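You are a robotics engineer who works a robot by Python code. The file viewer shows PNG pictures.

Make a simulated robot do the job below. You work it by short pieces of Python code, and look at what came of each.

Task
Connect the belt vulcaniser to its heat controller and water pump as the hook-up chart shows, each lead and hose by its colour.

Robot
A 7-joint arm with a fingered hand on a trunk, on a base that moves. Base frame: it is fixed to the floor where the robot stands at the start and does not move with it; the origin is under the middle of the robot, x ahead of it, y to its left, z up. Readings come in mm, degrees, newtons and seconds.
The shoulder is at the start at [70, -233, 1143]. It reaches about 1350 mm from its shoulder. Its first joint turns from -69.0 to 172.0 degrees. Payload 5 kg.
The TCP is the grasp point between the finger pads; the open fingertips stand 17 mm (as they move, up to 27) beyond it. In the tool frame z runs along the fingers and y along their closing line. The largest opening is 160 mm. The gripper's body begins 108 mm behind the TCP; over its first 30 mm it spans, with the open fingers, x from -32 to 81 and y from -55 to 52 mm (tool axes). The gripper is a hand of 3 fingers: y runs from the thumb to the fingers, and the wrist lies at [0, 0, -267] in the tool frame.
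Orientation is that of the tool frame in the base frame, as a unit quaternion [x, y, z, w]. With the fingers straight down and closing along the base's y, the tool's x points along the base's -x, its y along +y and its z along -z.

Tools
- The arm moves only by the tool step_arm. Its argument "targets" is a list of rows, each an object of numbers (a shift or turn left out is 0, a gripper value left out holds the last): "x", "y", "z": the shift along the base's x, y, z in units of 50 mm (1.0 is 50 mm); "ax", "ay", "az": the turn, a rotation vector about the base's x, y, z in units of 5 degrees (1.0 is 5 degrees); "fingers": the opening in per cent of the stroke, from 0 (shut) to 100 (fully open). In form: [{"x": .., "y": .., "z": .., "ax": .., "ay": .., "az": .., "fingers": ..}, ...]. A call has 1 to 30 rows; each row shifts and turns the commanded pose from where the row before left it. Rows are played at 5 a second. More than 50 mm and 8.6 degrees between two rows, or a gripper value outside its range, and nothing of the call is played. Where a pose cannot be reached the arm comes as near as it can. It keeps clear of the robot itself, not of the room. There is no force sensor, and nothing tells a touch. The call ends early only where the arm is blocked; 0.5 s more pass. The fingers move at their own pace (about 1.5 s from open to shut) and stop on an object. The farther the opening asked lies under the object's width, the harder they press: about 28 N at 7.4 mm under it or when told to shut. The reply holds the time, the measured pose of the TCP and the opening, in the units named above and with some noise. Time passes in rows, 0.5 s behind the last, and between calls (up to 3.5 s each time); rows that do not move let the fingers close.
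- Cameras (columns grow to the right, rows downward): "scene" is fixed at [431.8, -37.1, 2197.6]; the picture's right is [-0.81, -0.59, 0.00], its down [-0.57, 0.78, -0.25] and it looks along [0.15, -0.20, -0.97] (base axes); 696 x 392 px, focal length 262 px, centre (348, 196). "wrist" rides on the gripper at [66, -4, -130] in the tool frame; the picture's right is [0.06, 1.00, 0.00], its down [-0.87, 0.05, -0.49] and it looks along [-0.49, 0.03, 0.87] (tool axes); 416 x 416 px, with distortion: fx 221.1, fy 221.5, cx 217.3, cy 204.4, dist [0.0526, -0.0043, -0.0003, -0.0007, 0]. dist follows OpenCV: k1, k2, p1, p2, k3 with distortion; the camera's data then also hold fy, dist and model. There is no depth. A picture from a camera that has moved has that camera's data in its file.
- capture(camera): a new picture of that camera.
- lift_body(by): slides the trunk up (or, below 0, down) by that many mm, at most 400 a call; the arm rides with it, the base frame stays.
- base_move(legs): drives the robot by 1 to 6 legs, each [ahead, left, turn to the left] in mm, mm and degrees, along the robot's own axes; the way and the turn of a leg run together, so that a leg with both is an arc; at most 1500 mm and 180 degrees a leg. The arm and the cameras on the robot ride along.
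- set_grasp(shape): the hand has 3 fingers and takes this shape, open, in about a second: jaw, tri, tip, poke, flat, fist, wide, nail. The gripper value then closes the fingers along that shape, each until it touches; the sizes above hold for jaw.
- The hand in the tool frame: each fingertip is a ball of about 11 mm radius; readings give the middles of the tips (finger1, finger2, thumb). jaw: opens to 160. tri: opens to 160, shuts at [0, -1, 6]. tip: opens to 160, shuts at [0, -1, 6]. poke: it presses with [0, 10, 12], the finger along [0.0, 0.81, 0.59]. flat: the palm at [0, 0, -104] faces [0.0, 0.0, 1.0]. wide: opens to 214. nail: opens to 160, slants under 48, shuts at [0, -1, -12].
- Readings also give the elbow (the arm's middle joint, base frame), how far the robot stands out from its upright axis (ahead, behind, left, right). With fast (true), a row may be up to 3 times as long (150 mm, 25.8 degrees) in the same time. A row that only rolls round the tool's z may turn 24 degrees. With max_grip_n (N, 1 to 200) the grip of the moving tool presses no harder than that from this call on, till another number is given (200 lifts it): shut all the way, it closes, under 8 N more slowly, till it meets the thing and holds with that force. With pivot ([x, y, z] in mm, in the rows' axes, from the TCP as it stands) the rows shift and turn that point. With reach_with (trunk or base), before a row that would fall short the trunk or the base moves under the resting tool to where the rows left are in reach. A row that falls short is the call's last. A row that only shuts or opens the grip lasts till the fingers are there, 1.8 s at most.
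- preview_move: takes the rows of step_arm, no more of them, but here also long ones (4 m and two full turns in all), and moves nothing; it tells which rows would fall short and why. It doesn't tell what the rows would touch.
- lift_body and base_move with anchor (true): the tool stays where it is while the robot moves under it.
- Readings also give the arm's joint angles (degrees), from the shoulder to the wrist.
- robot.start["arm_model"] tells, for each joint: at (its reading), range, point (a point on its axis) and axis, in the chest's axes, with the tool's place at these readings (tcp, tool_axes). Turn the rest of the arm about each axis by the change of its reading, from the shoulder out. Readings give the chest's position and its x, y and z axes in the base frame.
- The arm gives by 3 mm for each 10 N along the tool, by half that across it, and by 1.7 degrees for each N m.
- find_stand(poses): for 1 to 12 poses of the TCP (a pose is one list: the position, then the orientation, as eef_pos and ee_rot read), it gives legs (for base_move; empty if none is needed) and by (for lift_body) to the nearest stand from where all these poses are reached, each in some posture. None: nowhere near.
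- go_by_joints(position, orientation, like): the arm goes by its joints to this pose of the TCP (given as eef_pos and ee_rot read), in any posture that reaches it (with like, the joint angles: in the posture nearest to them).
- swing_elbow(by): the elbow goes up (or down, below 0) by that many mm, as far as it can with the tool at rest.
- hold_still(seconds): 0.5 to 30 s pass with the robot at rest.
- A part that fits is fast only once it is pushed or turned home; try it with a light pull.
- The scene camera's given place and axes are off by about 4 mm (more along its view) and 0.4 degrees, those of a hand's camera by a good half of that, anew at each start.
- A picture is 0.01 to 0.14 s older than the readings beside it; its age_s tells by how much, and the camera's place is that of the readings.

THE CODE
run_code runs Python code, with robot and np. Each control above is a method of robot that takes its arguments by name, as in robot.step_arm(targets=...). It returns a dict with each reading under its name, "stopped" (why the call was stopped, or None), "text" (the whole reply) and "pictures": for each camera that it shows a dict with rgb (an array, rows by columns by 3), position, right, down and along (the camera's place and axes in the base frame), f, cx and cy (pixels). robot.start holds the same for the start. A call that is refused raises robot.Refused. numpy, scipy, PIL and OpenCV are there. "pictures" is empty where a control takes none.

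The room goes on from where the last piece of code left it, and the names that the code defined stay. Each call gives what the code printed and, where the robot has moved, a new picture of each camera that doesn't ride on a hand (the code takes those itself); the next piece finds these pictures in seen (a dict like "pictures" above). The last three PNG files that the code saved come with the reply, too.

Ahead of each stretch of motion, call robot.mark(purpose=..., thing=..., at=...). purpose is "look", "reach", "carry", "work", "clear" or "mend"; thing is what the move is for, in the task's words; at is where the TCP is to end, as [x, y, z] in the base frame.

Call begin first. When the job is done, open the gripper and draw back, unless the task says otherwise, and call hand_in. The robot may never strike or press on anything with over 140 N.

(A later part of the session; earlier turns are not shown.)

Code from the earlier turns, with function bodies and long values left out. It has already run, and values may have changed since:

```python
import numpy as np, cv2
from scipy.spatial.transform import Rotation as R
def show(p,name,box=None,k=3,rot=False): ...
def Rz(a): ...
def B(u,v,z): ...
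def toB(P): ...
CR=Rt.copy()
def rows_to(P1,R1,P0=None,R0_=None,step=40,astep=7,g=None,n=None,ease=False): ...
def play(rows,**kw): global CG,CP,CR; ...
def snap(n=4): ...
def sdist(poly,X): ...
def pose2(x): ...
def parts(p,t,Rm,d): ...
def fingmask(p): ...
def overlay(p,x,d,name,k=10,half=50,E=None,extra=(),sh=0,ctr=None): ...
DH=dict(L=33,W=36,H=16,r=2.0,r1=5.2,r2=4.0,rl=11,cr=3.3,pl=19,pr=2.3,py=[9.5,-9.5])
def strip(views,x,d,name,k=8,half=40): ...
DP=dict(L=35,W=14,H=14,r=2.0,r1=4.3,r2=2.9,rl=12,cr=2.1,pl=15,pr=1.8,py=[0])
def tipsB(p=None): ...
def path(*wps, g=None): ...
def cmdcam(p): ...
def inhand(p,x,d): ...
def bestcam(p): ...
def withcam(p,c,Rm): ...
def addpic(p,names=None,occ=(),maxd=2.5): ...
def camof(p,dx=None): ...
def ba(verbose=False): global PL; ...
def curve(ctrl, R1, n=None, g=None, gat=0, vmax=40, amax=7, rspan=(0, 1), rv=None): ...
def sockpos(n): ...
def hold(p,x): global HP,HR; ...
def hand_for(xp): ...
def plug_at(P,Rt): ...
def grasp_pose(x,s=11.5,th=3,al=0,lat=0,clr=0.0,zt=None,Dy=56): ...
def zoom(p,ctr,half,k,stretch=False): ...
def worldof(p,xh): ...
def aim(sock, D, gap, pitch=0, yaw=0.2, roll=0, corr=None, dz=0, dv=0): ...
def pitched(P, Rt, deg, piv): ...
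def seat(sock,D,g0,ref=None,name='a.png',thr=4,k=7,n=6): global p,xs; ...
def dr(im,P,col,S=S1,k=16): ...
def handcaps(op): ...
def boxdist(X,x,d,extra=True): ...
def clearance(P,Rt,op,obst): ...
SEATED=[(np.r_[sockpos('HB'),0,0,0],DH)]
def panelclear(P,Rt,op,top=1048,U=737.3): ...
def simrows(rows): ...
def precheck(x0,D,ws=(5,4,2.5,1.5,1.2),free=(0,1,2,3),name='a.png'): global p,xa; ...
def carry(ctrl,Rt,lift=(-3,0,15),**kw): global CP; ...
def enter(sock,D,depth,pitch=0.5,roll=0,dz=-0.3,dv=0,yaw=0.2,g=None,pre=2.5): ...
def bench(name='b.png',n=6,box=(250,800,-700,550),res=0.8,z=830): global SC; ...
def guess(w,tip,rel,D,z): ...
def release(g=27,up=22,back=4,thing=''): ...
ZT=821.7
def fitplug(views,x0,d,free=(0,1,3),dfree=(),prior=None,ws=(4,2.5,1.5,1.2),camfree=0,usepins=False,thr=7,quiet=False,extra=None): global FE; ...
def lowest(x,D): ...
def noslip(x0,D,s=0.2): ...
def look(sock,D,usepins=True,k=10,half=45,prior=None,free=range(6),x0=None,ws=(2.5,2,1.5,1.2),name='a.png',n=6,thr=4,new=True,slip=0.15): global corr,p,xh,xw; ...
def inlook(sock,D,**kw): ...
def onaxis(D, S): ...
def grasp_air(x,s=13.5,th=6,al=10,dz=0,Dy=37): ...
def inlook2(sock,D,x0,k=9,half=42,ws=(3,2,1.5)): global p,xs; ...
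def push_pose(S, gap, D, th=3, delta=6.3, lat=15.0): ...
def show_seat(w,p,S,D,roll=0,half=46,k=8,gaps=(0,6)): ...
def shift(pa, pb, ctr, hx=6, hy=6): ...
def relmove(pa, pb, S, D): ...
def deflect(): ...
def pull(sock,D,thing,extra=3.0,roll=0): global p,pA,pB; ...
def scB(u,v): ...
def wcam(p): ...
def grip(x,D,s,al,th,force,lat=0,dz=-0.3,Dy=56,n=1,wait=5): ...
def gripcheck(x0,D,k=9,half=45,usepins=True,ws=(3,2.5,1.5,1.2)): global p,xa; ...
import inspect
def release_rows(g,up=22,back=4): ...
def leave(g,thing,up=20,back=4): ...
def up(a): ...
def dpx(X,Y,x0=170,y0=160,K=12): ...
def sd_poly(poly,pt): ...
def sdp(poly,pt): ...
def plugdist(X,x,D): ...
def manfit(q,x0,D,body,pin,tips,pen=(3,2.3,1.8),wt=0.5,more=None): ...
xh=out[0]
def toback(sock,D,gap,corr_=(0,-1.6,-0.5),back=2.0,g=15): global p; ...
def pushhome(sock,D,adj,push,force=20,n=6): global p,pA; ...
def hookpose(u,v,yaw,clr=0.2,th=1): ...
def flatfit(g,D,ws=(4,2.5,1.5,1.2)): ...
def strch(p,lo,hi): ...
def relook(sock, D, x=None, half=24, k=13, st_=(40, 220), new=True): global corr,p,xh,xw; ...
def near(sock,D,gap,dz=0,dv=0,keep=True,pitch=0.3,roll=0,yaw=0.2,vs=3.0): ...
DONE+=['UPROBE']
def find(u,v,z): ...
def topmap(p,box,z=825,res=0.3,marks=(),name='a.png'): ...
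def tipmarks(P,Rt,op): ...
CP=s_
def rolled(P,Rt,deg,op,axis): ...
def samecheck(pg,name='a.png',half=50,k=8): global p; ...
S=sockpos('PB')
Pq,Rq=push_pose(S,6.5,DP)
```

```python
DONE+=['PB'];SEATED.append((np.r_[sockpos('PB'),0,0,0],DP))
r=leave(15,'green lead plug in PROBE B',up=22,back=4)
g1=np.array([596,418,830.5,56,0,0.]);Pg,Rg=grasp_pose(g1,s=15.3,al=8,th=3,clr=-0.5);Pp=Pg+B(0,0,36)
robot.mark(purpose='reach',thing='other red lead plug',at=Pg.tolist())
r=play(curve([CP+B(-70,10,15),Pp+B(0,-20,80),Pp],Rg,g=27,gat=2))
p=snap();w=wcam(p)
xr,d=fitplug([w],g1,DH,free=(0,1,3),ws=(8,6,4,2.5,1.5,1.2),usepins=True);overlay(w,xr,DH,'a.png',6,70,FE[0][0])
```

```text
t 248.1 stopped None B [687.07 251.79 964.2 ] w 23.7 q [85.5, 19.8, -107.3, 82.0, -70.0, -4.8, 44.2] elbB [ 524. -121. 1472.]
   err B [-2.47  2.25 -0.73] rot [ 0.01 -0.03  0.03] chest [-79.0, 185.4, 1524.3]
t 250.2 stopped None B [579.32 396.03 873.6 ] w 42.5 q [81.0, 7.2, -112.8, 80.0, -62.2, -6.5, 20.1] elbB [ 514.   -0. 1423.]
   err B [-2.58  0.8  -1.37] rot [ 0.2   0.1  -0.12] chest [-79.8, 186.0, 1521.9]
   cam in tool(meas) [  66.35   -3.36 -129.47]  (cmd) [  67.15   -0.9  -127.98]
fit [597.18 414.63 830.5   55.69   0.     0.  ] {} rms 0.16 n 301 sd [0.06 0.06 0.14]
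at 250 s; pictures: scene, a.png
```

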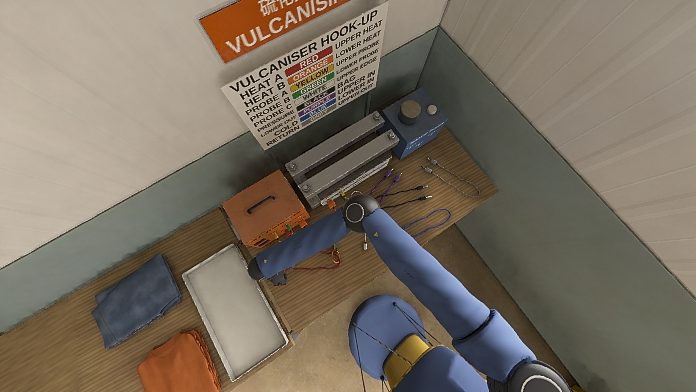

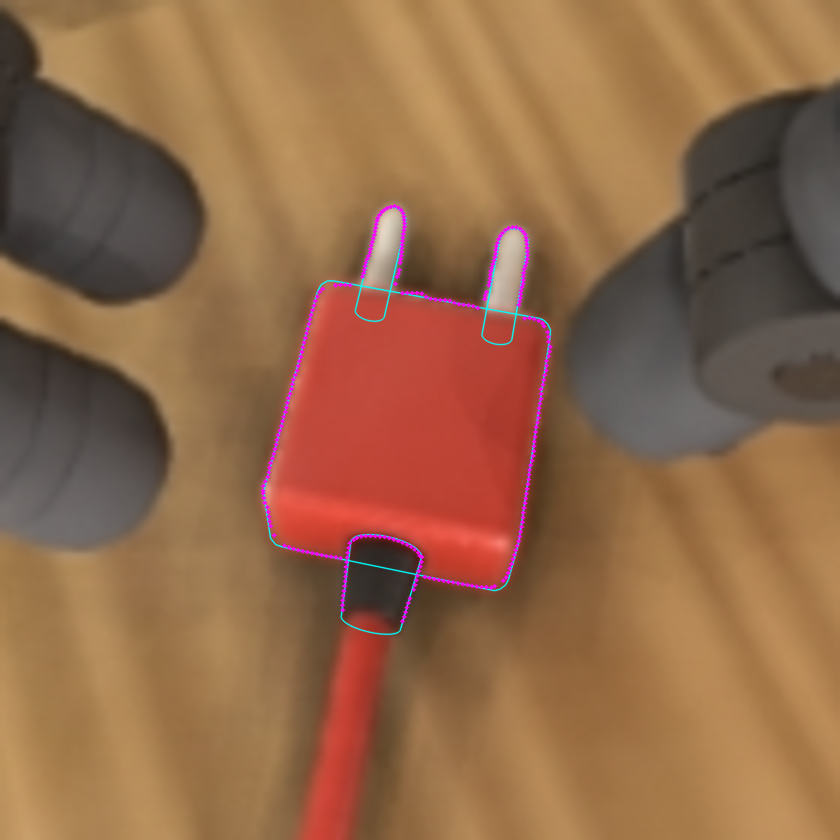

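```python
xa=flatfit(xr,DH)
Pg,Rg=grasp_pose(xa,s=15.3,al=8,th=3,clr=-0.5)
r=play(curve([Pg+B(0,0,18),Pg],Rg,vmax=16,rspan=(0,.6)))
def precheck2(x0,D,name='a.png'):
    global p,xa
    p=snap();xa=flatfit(x0,D);E=FE[0][0];q=cmdcam(p);xa[2]-=(wcam(p)['position']-q['position'])[2];inhand(p,xa,D);overlay(q,xa,D,name,7,60,E)
precheck2(xr,DH)
```

```text
fit [597.16 414.59 830.6   55.68   0.     0.  ] {} rms 0.15 n 296 sd [0.06 0.06 0.15]
t 251.1 stopped None B [585.5  392.17 838.6 ] w 42.8 q [78.8, 6.4, -114.4, 76.7, -59.7, -6.6, 18.0] elbB [ 507.    7. 1402.]
   err B [ 0.02  1.01 -0.37] rot [0.21 0.26 0.2 ] chest [-79.3, 186.8, 1525.0]
   cam in tool(meas) [  65.28   -1.65 -130.45]  (cmd) [  64.55   -2.19 -129.93]
fit [598.68 414.19 830.6   55.67   0.     0.  ] {} rms 0.21 n 302 sd [0.05 0.06 0.13]
   tips in plug frame [[-44.1, 28.7, 0.7], [-14.2, 32.4, 1.7], [-19.7, -35.1, 2.9]]
at 251 s; pictures: scene, a.png
```

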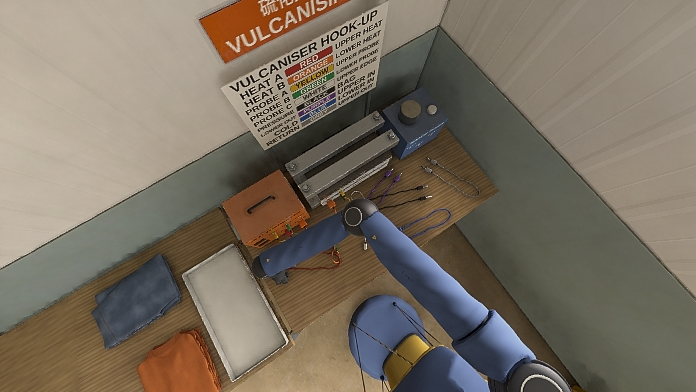

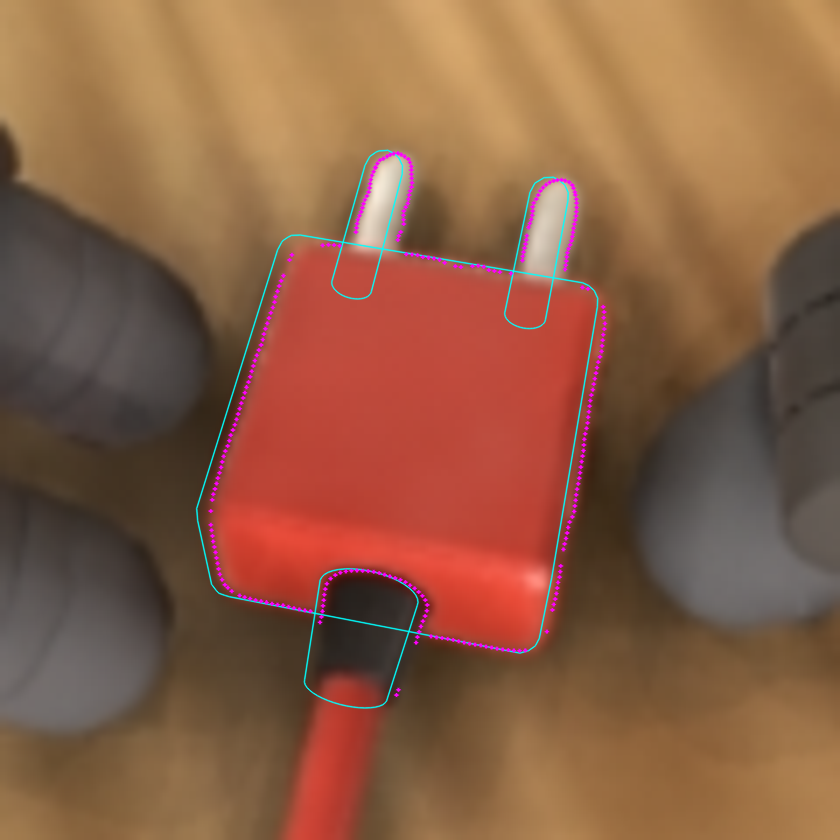

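```python
def cmdfit(g,D,ws=(4,2.5,1.5,1.2)):
    q=cmdcam(p);dz=(wcam(p)['position']-q['position'])[2]
    x,d=fitplug([q],[g[0],g[1],ZT+D['H0']/2-dz,g[3],0,0],D,free=(0,1,3),ws=ws,usepins=True);return x
def precheck2(x0,D,name='a.png'):
    global p,xa
    p=snap();xa=cmdfit(x0,D);inhand(p,xa,D);overlay(cmdcam(p),xa,D,name,7,60,FE[0][0])
xa=cmdfit(xa,DH);inhand(p,xa,DH)
grip(xa,DH,s=15.3,al=8,th=3,force=15,dz=-0.3)
gripcheck(xa,DH,half=55,k=7)
```

```text
fit [599.33 412.01 830.94  55.44   0.     0.  ] {} rms 0.21 n 296 sd [0.06 0.06 0.13]
   tips in plug frame [[-44.3, 29.6, 0.7], [-14.3, 33.4, 1.7], [-19.6, -34.1, 2.9]]
   adjust [-0.46 -1.79 -0.3 ] 0.2
t 253.4 stopped None B [584.   392.46 839.9 ] w 25.0 q [78.8, 6.6, -114.4, 76.8, -59.9, -6.8, 18.5] elbB [ 508.    2. 1403.]
   err B [-1.02  3.09  1.23] rot [ 0.05  0.11 -0.04] chest [-79.1, 186.7, 1524.9]
[[15.1, 14.5, 5.9], [-15.2, 24.5, 7.0], [0.4, -25.0, 3.0]]
   cam in tool(meas) [  67.42   -4.24 -128.13]  (cmd) [  65.03   -2.17 -129.26]
fit [600.44 412.18 830.39  56.11   0.2   -0.  ] {} rms 0.17 n 217 sd [0.1  0.14 0.25 0.18 0.42 0.68]
   tips in plug frame [[-44.0, 12.5, 1.7], [-15.2, 26.3, 2.0], [-24.6, -24.8, 5.5]]
at 253 s; pictures: scene, a.png
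```

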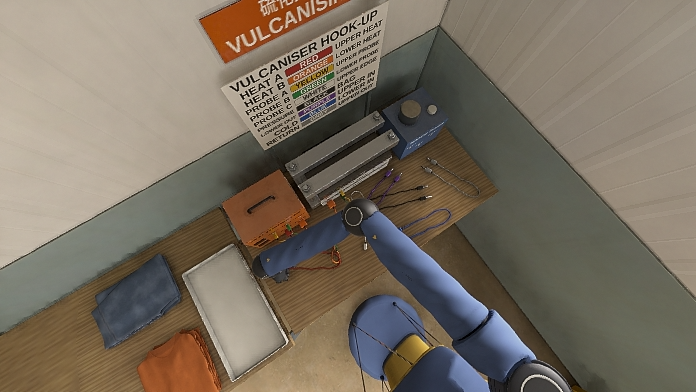

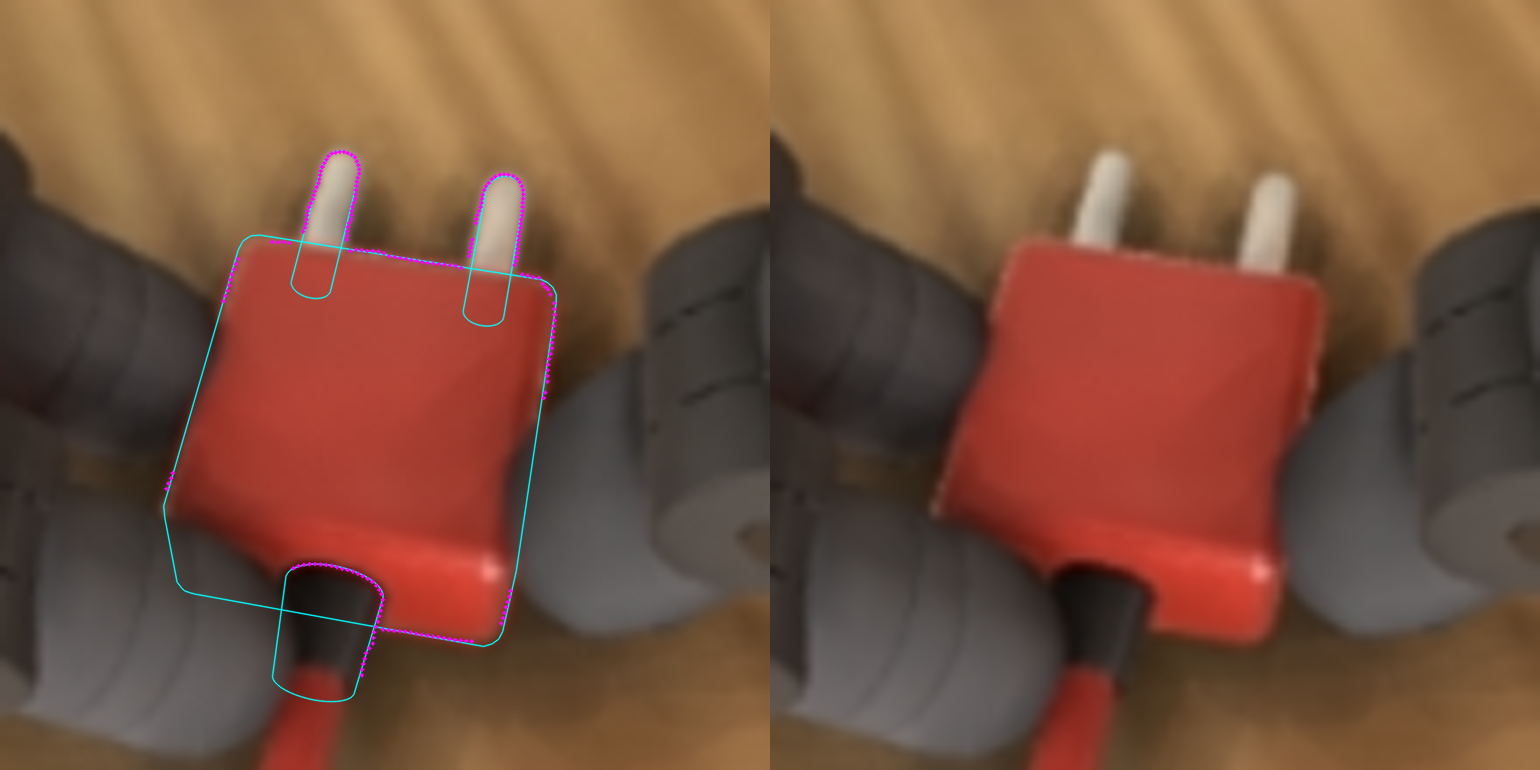

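```python
pg=p
Pt,Rt=aim('UH',DH,8,pitch=0.5,dv=-1.3,dz=0.3)
print(toB(Pt),clearance(Pt+B(27,0,0),Rt,42,SEATED),panelclear(Pt+B(27,0,0),Rt,30,top=1021,U=738))
rw=carry([CP+B(-25,-30,130),B(490,170,1010),Pt+B(-130,15,12),Pt+B(-45,0,0),Pt],Rt,vmax=36,rspan=(0.1,0.85))
print(len(rw))
robot.mark(purpose='carry',thing='red lead plug to UPPER HEAT',at=Pt.tolist())
r=play(rw);print(r['fingertips'])
look('UH',DH)
samecheck(pg,'d.png',half=60,k=7)
```

```text
[683.03  17.3  959.94] [134.6, 46.0, 53.8, 201.5, 239.7, 12.9, 171.4] (5.3, 99)
21
t 258.0 stopped None B [681.9   18.99 960.9 ] w 24.7 q [85.8, 41.2, -108.5, 93.7, -67.7, -7.7, 55.3] elbB [ 463. -322. 1484.]
   err B [-1.13  1.69  0.96] rot [ 0.    0.11 -0.06] chest [-79.9, 183.3, 1525.5]
[[15.2, 13.7, 6.2], [-15.2, 24.5, 7.0], [0.4, -25.0, 3.0]]
   cam in tool(meas) [  63.96   -4.98 -130.9 ]  (cmd) [  64.56   -3.13 -132.04]
fit [711.6   17.28 950.29   0.16   1.58  -1.84] {} rms 0.3 n 174 sd [0.28 0.11 0.35 0.31 0.73 0.81]
   tips in plug frame [[-44.9, 11.6, 4.1], [-16.2, 26.2, 4.6], [-25.4, -25.0, 6.7]]
   moved in hand [ 1.   -0.03 -1.51 -0.04  1.08 -1.84] tip [ 0.99 -0.05 -1.15]
plane [737.67  -3.36] chi 0.35
   holes seen ['UH1'] [-0.04  0.01 -0.04  0.    0.01 -0.  ]
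   world plug [711.8   18.4  951.49   0.12   1.43  -1.89] tip-sock [-6.81 -0.24  0.3 ] face-sock [-25.81  -0.28  -0.18]
   cam in tool(meas) [  63.96   -4.98 -130.9 ]  (cmd) [  64.56   -3.13 -132.04]
at 258 s; pictures: scene, a.png, d.png
```

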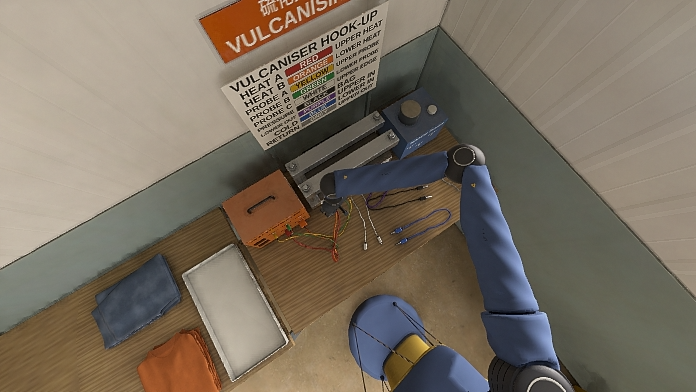

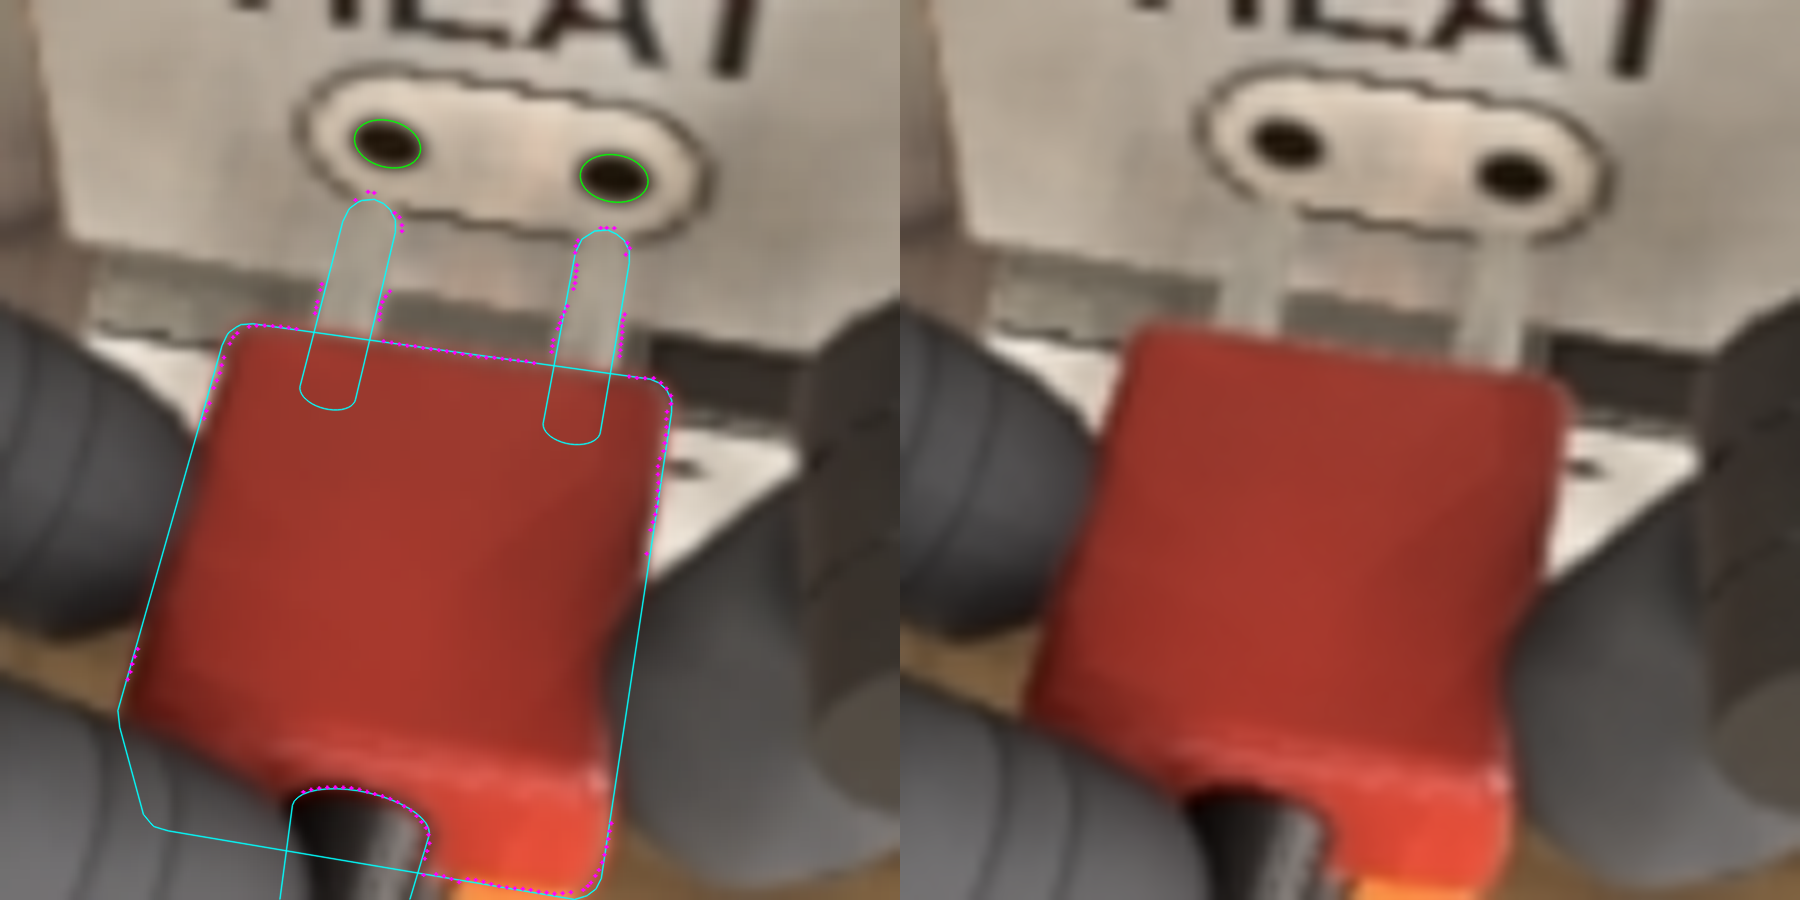

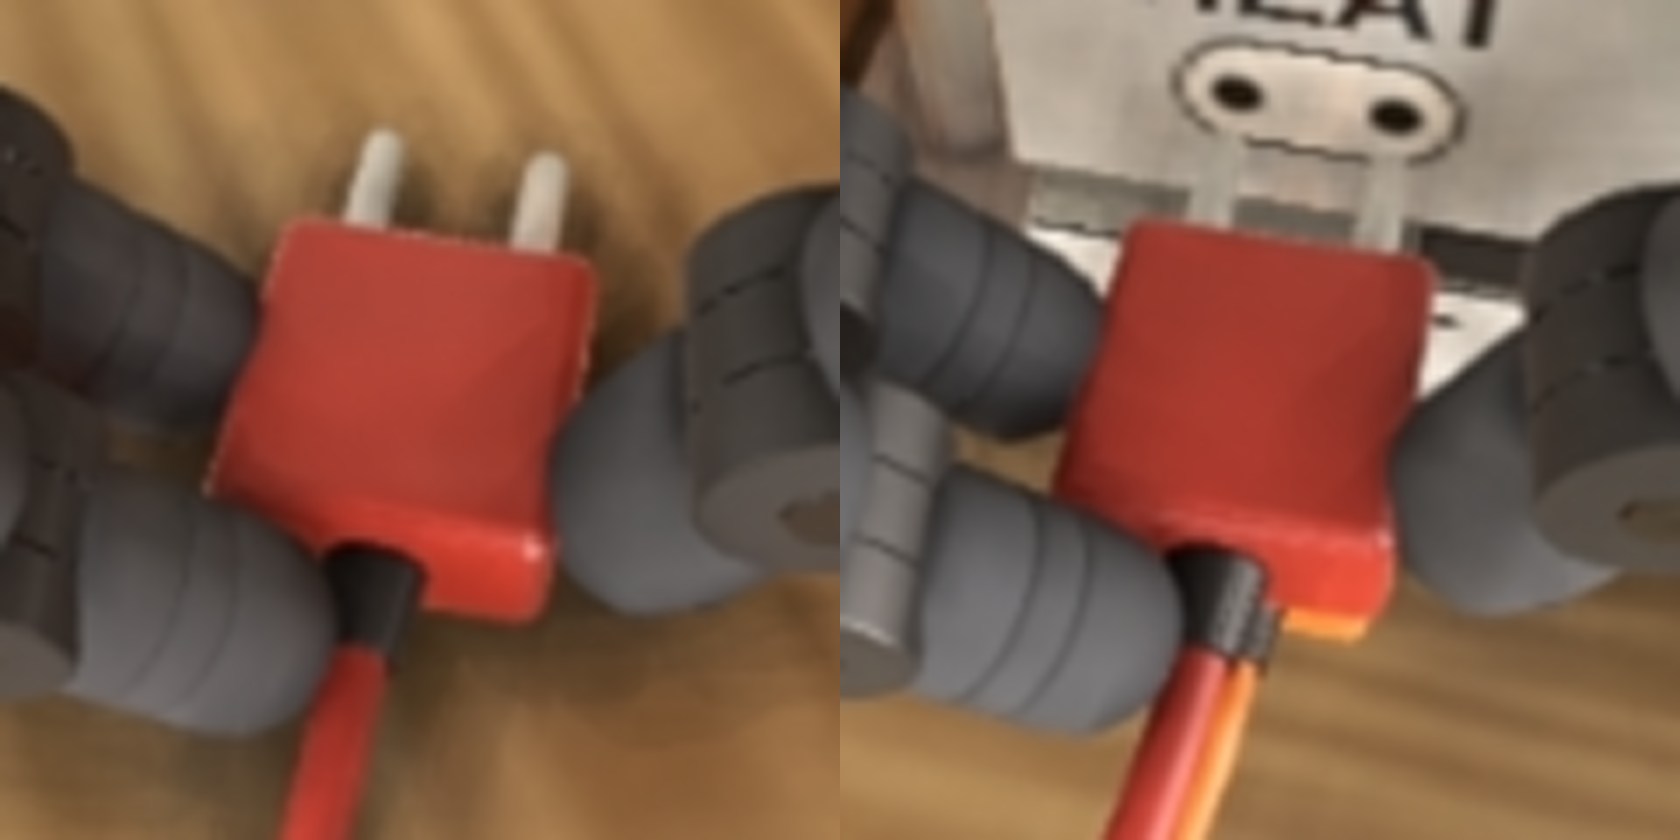

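```python
xp=plug_at(p['cp'],p['cr']);xm=0.5*(xp+xh)+[-0.1,0,-0.1,0,0,0]
relook('UH',DH,xm,new=False,half=36,k=10)
robot.mark(purpose='work',thing='red lead plug into UPPER HEAT',at=(CP+B(27,0,0)).tolist())
near('UH',DH,1.2,dz=0.2,keep=False,pitch=0.9,roll=0)
relook('UH',DH,half=36,k=10)
```

```text
plane [737.68  -3.41] chi 0.34
   holes ['UH1', 'UH2'] corr [0.18 1.11 1.2 ] tip-sock [-7.44 -0.24  0.78] [ 0.14  0.89 -0.97]
   move [ 6.26  0.05 -0.52]
t 259.2 stopped None B [688.99  18.9  959.7 ] w 24.7 q [86.4, 41.2, -109.1, 93.1, -66.6, -6.7, 54.8] elbB [ 464. -322. 1486.]
   err B [-0.29  1.55  0.28] rot [-0.22  0.02 -0.19] chest [-80.5, 183.0, 1522.8]
[[15.2, 13.7, 6.2], [-15.2, 24.5, 7.0], [0.4, -25.0, 3.0]]
   cam in tool(meas) [  67.06   -3.68 -130.56]  (cmd) [  67.03   -1.38 -130.91]
plane [737.7   -3.46] chi 0.34
   holes ['EDGE'] corr [-0.39  1.1   0.59] tip-sock [-1.79 -0.09 -0.4 ] [ 0.01  0.87 -0.27]
at 259 s; pictures: scene, a.png
```

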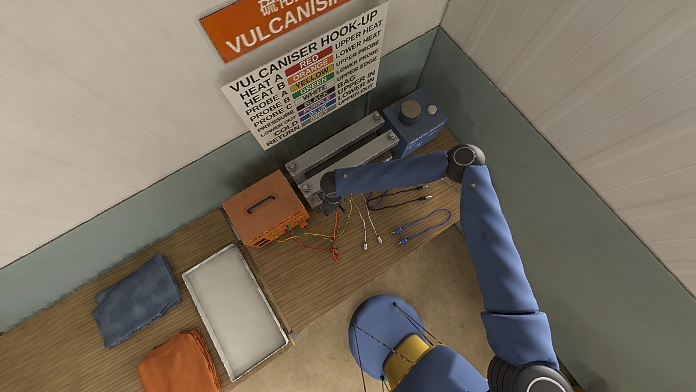

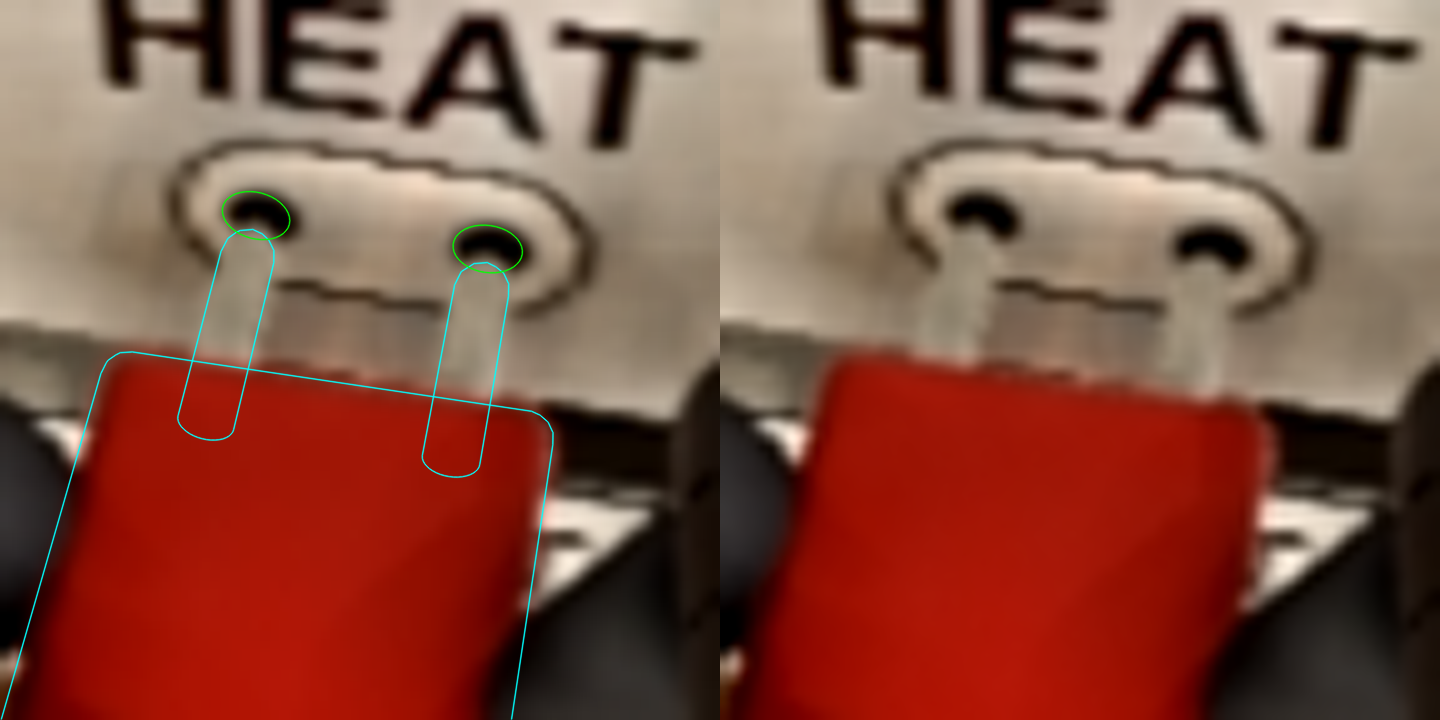

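```python
r=play(rows_to(CP+B(2,-0.3,0.3),CR,n=1)+rows_to(CP+B(7,0,0),CR,n=3));print(r['fingertips'])
relook('UH',DH,half=36,k=10)
```

```text
t 260.3 stopped None B [696.07  19.98 961.5 ] w 24.7 q [86.3, 40.8, -108.9, 91.8, -66.7, -6.1, 54.0] elbB [ 464. -318. 1484.]
   err B [-2.22  2.93  1.78] rot [-0.11  0.05 -0.3 ] chest [-82.0, 183.1, 1523.0]
[[15.2, 13.7, 6.2], [-15.2, 24.5, 7.0], [0.4, -25.0, 3.0]]
   cam in tool(meas) [  66.     -4.33 -130.1 ]  (cmd) [  67.58   -0.52 -132.03]
plane [737.74  -3.68] chi 0.34
   holes ['EDGE'] corr [-2.09  2.18  1.58] tip-sock [5.47 0.63 0.89] [-0.07  0.78 -0.19]
at 260 s; pictures: scene, a.png
```

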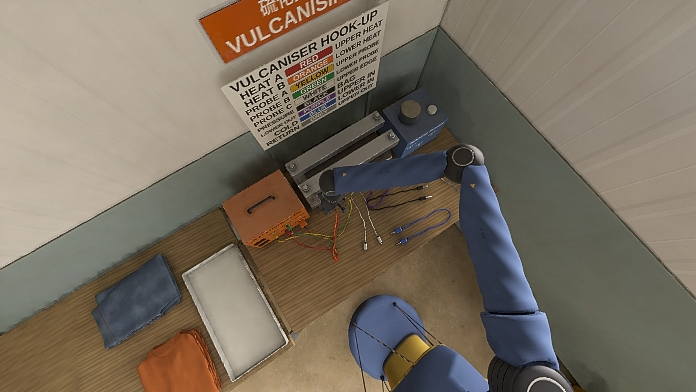

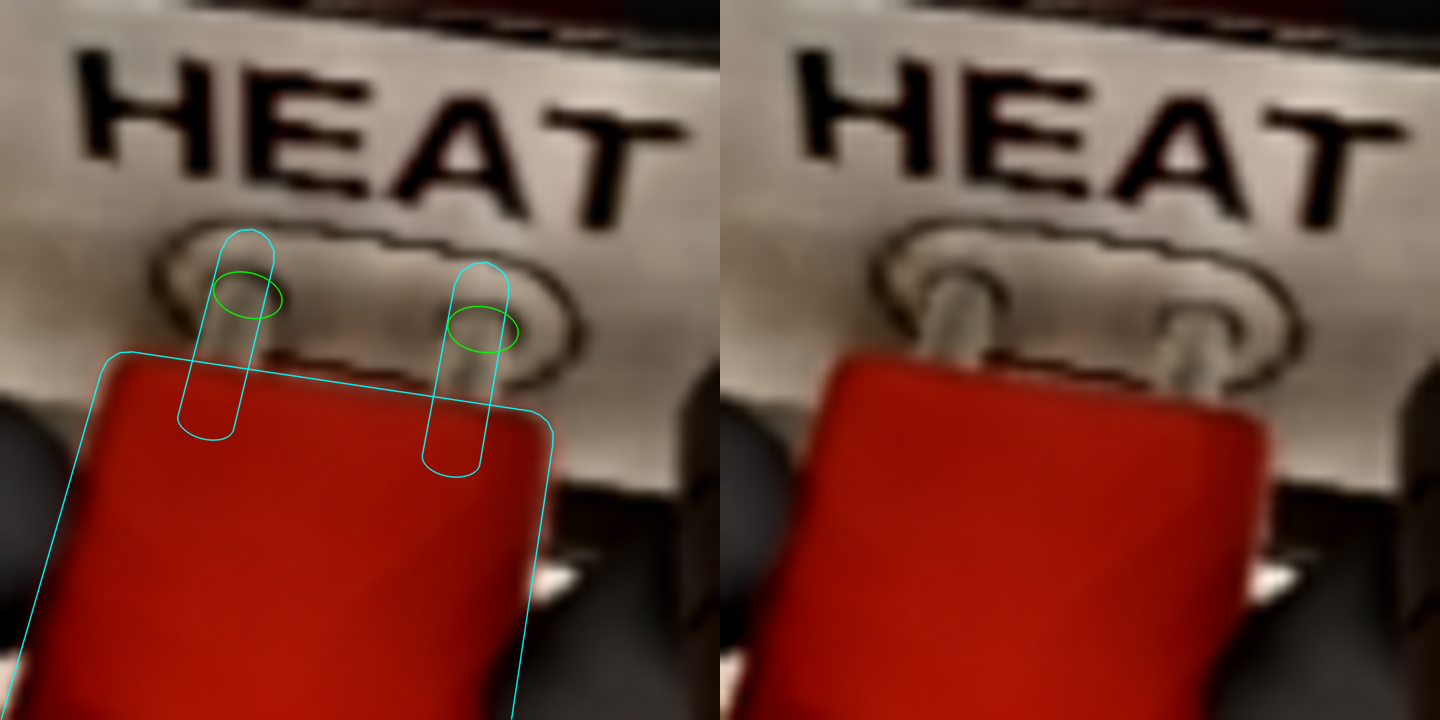

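```python
r=play([dict(fingers=0)]+rows_to(CP+B(20.5,-0.4,-0.6),CR,n=7)+[{}],max_grip_n=24);print(r['fingertips'])
p=snap(6);addpic(p,['EDGE'])
if p['obs']: ba()
print(deflect());show_seat(camof(p),p,sockpos('UH'),DH)
```

```text
t 262.4 stopped None B [710.54  18.21 961.1 ] w 24.1 q [86.0, 40.0, -108.6, 88.7, -66.7, -4.5, 51.8] elbB [ 469. -314. 1478.]
   err B [-8.24  1.55  1.98] rot [-0.03  0.66 -0.07] chest [-85.0, 183.5, 1522.7]
[[15.2, 13.7, 6.2], [-14.7, 23.3, 6.1], [0.3, -24.8, 4.7]]
   cam in tool(meas) [  67.04   -3.21 -130.  ]  (cmd) [  73.39   -0.6  -133.16]
-6.910370577036145
at 262 s; pictures: scene, a.png
```

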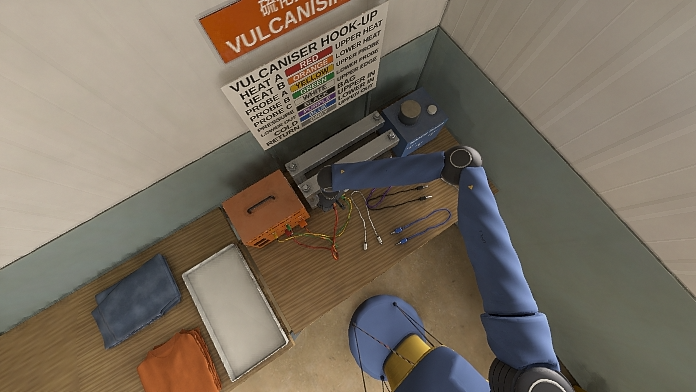

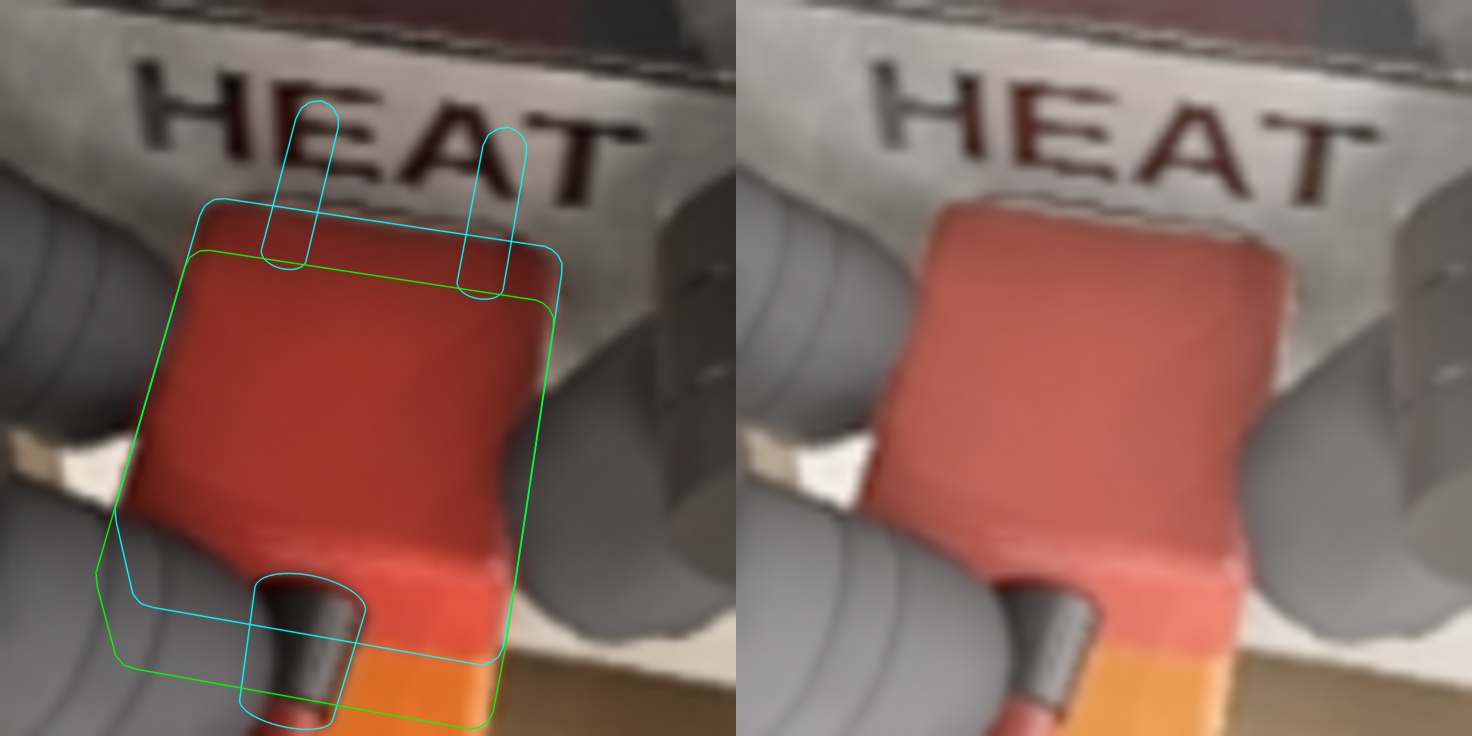

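```python
pull('UH',DH,'red lead plug in UPPER HEAT',extra=4.0)
bench(box=(300,800,-350,400),res=0.5,n=8)
```

```text
t 263.2 stopped None B [709.18  18.97 961.6 ] w 24.2 q [86.0, 40.4, -108.4, 89.9, -66.7, -5.6, 52.6] elbB [ 466. -315. 1480.]
   err B [1.31 2.32 2.48] rot [ 0.    0.08 -0.3 ] chest [-81.7, 183.2, 1523.5]
   cam in tool(meas) [  66.98   -3.69 -129.44]  (cmd) [  65.09   -1.18 -131.9 ]
plane [737.77  -3.83] chi 0.34
   panel moved 0.77 plug moved 0.83 plug toward panel 0.06
   deflection now 1.4
at 263 s; pictures: scene, a.png, b.png
```

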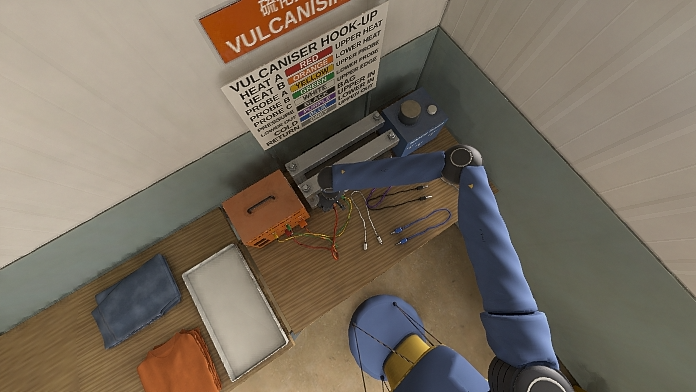

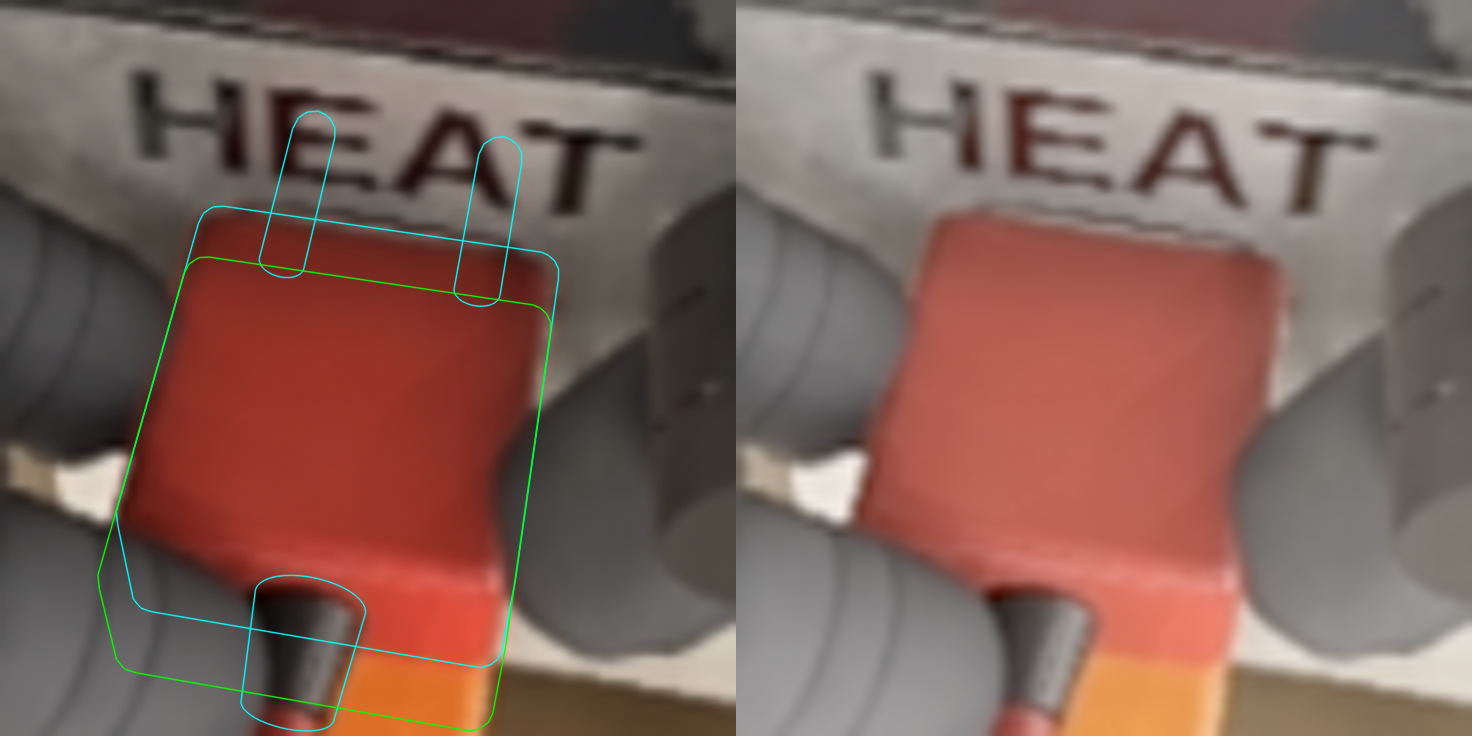

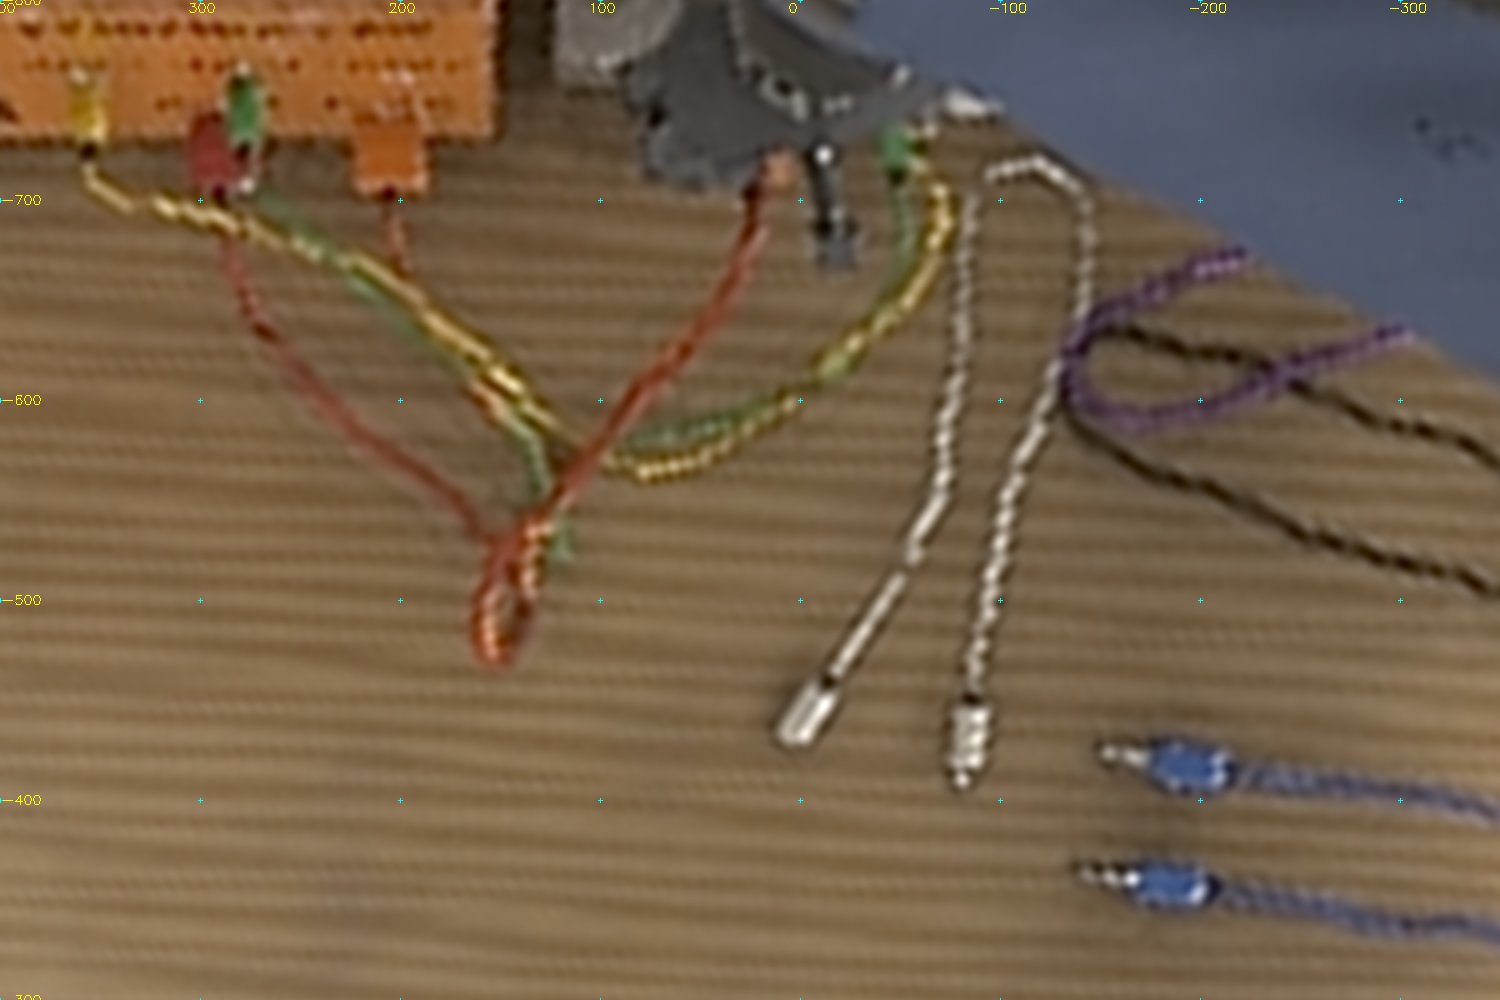

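```python
DONE+=['UH1','UH2'];SEATED.append((np.r_[sockpos('UH'),0,0,0],DH))
r=leave(27,'red lead plug in UPPER HEAT',up=22,back=4)
def yawof(Rt): 
    f=toB(Rt@np.array([-1,0,0]));return np.degrees(np.arctan2(f[1],f[0]))
def turner(R1,dyaw):
    # turn by dyaw about the upright (either way round), blending the small tilt difference
    R0=CR.copy();rest=R.from_matrix(R1@(Rz(dyaw)@R0).T).as_rotvec()
    return lambda k: R.from_rotvec(Rz(dyaw*(k-1))@rest*k).as_matrix()@Rz(dyaw*k)@R0
def curve2(ctrl,R1,dyaw=None,g=None,gat=0,vmax=40,amax=8.3,hold_=0):
    # like curve, but the turn runs at an even pace over all rows after the first hold_
    C=np.array([CP]+[np.array(c,float) for c in ctrl])
    def bez(t):
        c=C.copy()
        while len(c)>1: c=c[:-1]*(1-t)+c[1:]*t
        return c[0]
    tt=np.linspace(0,1,200);pts=np.array([bez(t) for t in tt]);cs=np.r_[0,np.cumsum(np.linalg.norm(np.diff(pts,axis=0),axis=1))]
    if dyaw is None: dyaw=(yawof(R1)-yawof(CR)+180)%360-180
    rot=turner(R1,dyaw);n=4
    while True:
        s=np.linspace(0,1,n+1);s=0.45*s+0.55*(s*s*(3-2*s))
        wts=np.ones(n);wts[:hold_]=0;wts[hold_]=0.55;wts[-1]=0.0 if n>10 else 0.5;wts[-2]*=0.55;ks=np.r_[0,np.cumsum(wts)]/wts.sum()
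        Ps=[bez(np.interp(a*cs[-1],cs,tt)) for a in s];Rs=[rot(k) for k in ks];rows=[];ok=True
        for i in range(n):
            dd=Ps[i+1]-Ps[i];w=R.from_matrix(Rs[i+1]@Rs[i].T).as_rotvec(degrees=True)
            if np.linalg.norm(dd)>vmax or np.linalg.norm(w)>amax: ok=False;break
            row=dict(x=dd[0]/50,y=dd[1]/50,z=dd[2]/50,ax=w[0]/5,ay=w[1]/5,az=w[2]/5)
            if g is not None and i>=gat: row['fingers']=g
            rows.append({k:float(v) for k,v in row.items()})
        if ok: return rows
        n+=1
g1=np.array([419,-91,828.6,172,0,0.]);Pg,Rg=grasp_pose(g1,s=2.7,al=3,th=1,clr=-2,Dy=33);Pp=Pg+B(0,0,40)
rw=curve2([CP+B(-130,-10,25),Pp+B(30,0,130),Pp],Rg,dyaw=yawof(Rg)-yawof(CR),g=14,gat=3,hold_=1)
print(len(rw),yawof(Rg),yawof(CR));print(robot.preview_move(targets=rw)['text'][:400])
```

```text
t 265.1 stopped None B [701.87  18.23 982.  ] w 42.9 q [87.4, 41.1, -108.5, 92.1, -67.6, -5.4, 53.9] elbB [ 464. -322. 1496.]
   err B [-2.    1.58  0.88] rot [ 0.03 -0.03 -0.19] chest [-80.0, 184.0, 1526.3]
24 175.00045614916726 7.534685933881814
every row is in reach
fingertips at the last pose, as now bent (base frame): [[374.0, -275.0, 870.0], [347.0, -263.0, 871.0], [389.0, -209.0, 872.0]]
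at 265 s; pictures: scene
```

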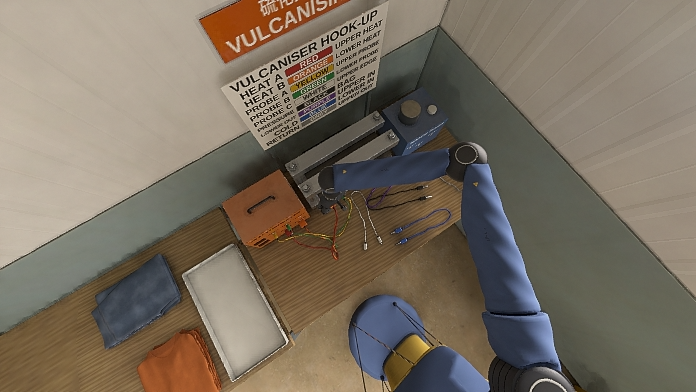

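```python
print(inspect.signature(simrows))
def trace(rows):
    P=CP.copy();Rm=CR.copy();o=[]
    for w in rows:
        P=P+50*np.array([w.get('x',0),w.get('y',0),w.get('z',0)]);Rm=R.from_rotvec(5*np.array([w.get('ax',0),w.get('ay',0),w.get('az',0)]),degrees=True).as_matrix()@Rm;o.append((P.copy(),Rm.copy()))
    return o
def pathclear(rows,op):
    m=[]
    for P,Rm in trace(rows):
        a=panelclear(P,Rm,op,top=1048,U=737.5);b=panelclear(P,Rm,op,top=1085,U=762)
        cam=toB(P+Rm@np.array([70,0,-130]));c=(737.5 if cam[2]<1110 else 900)-cam[0]-35
        m.append(min(a[0],a[1],b[0],b[1],c,min(clearance(P,Rm,op,SEATED))))
    return np.round(m).astype(int).tolist()
m=pathclear(rw,42);print(m)
if min(m)>5:
    robot.mark(purpose='reach',thing='white lead plug',at=Pg.tolist())
    r=play(rw);p=snap();show(p,'a.png',rot=True)
```

```text
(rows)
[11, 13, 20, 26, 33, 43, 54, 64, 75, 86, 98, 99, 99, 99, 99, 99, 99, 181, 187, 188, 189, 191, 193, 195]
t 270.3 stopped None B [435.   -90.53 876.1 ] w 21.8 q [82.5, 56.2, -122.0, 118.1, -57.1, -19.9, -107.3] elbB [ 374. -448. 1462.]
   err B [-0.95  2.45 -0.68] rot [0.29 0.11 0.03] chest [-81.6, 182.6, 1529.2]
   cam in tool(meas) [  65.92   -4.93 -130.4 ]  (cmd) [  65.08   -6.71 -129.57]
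at 270 s; pictures: scene, a.png
```

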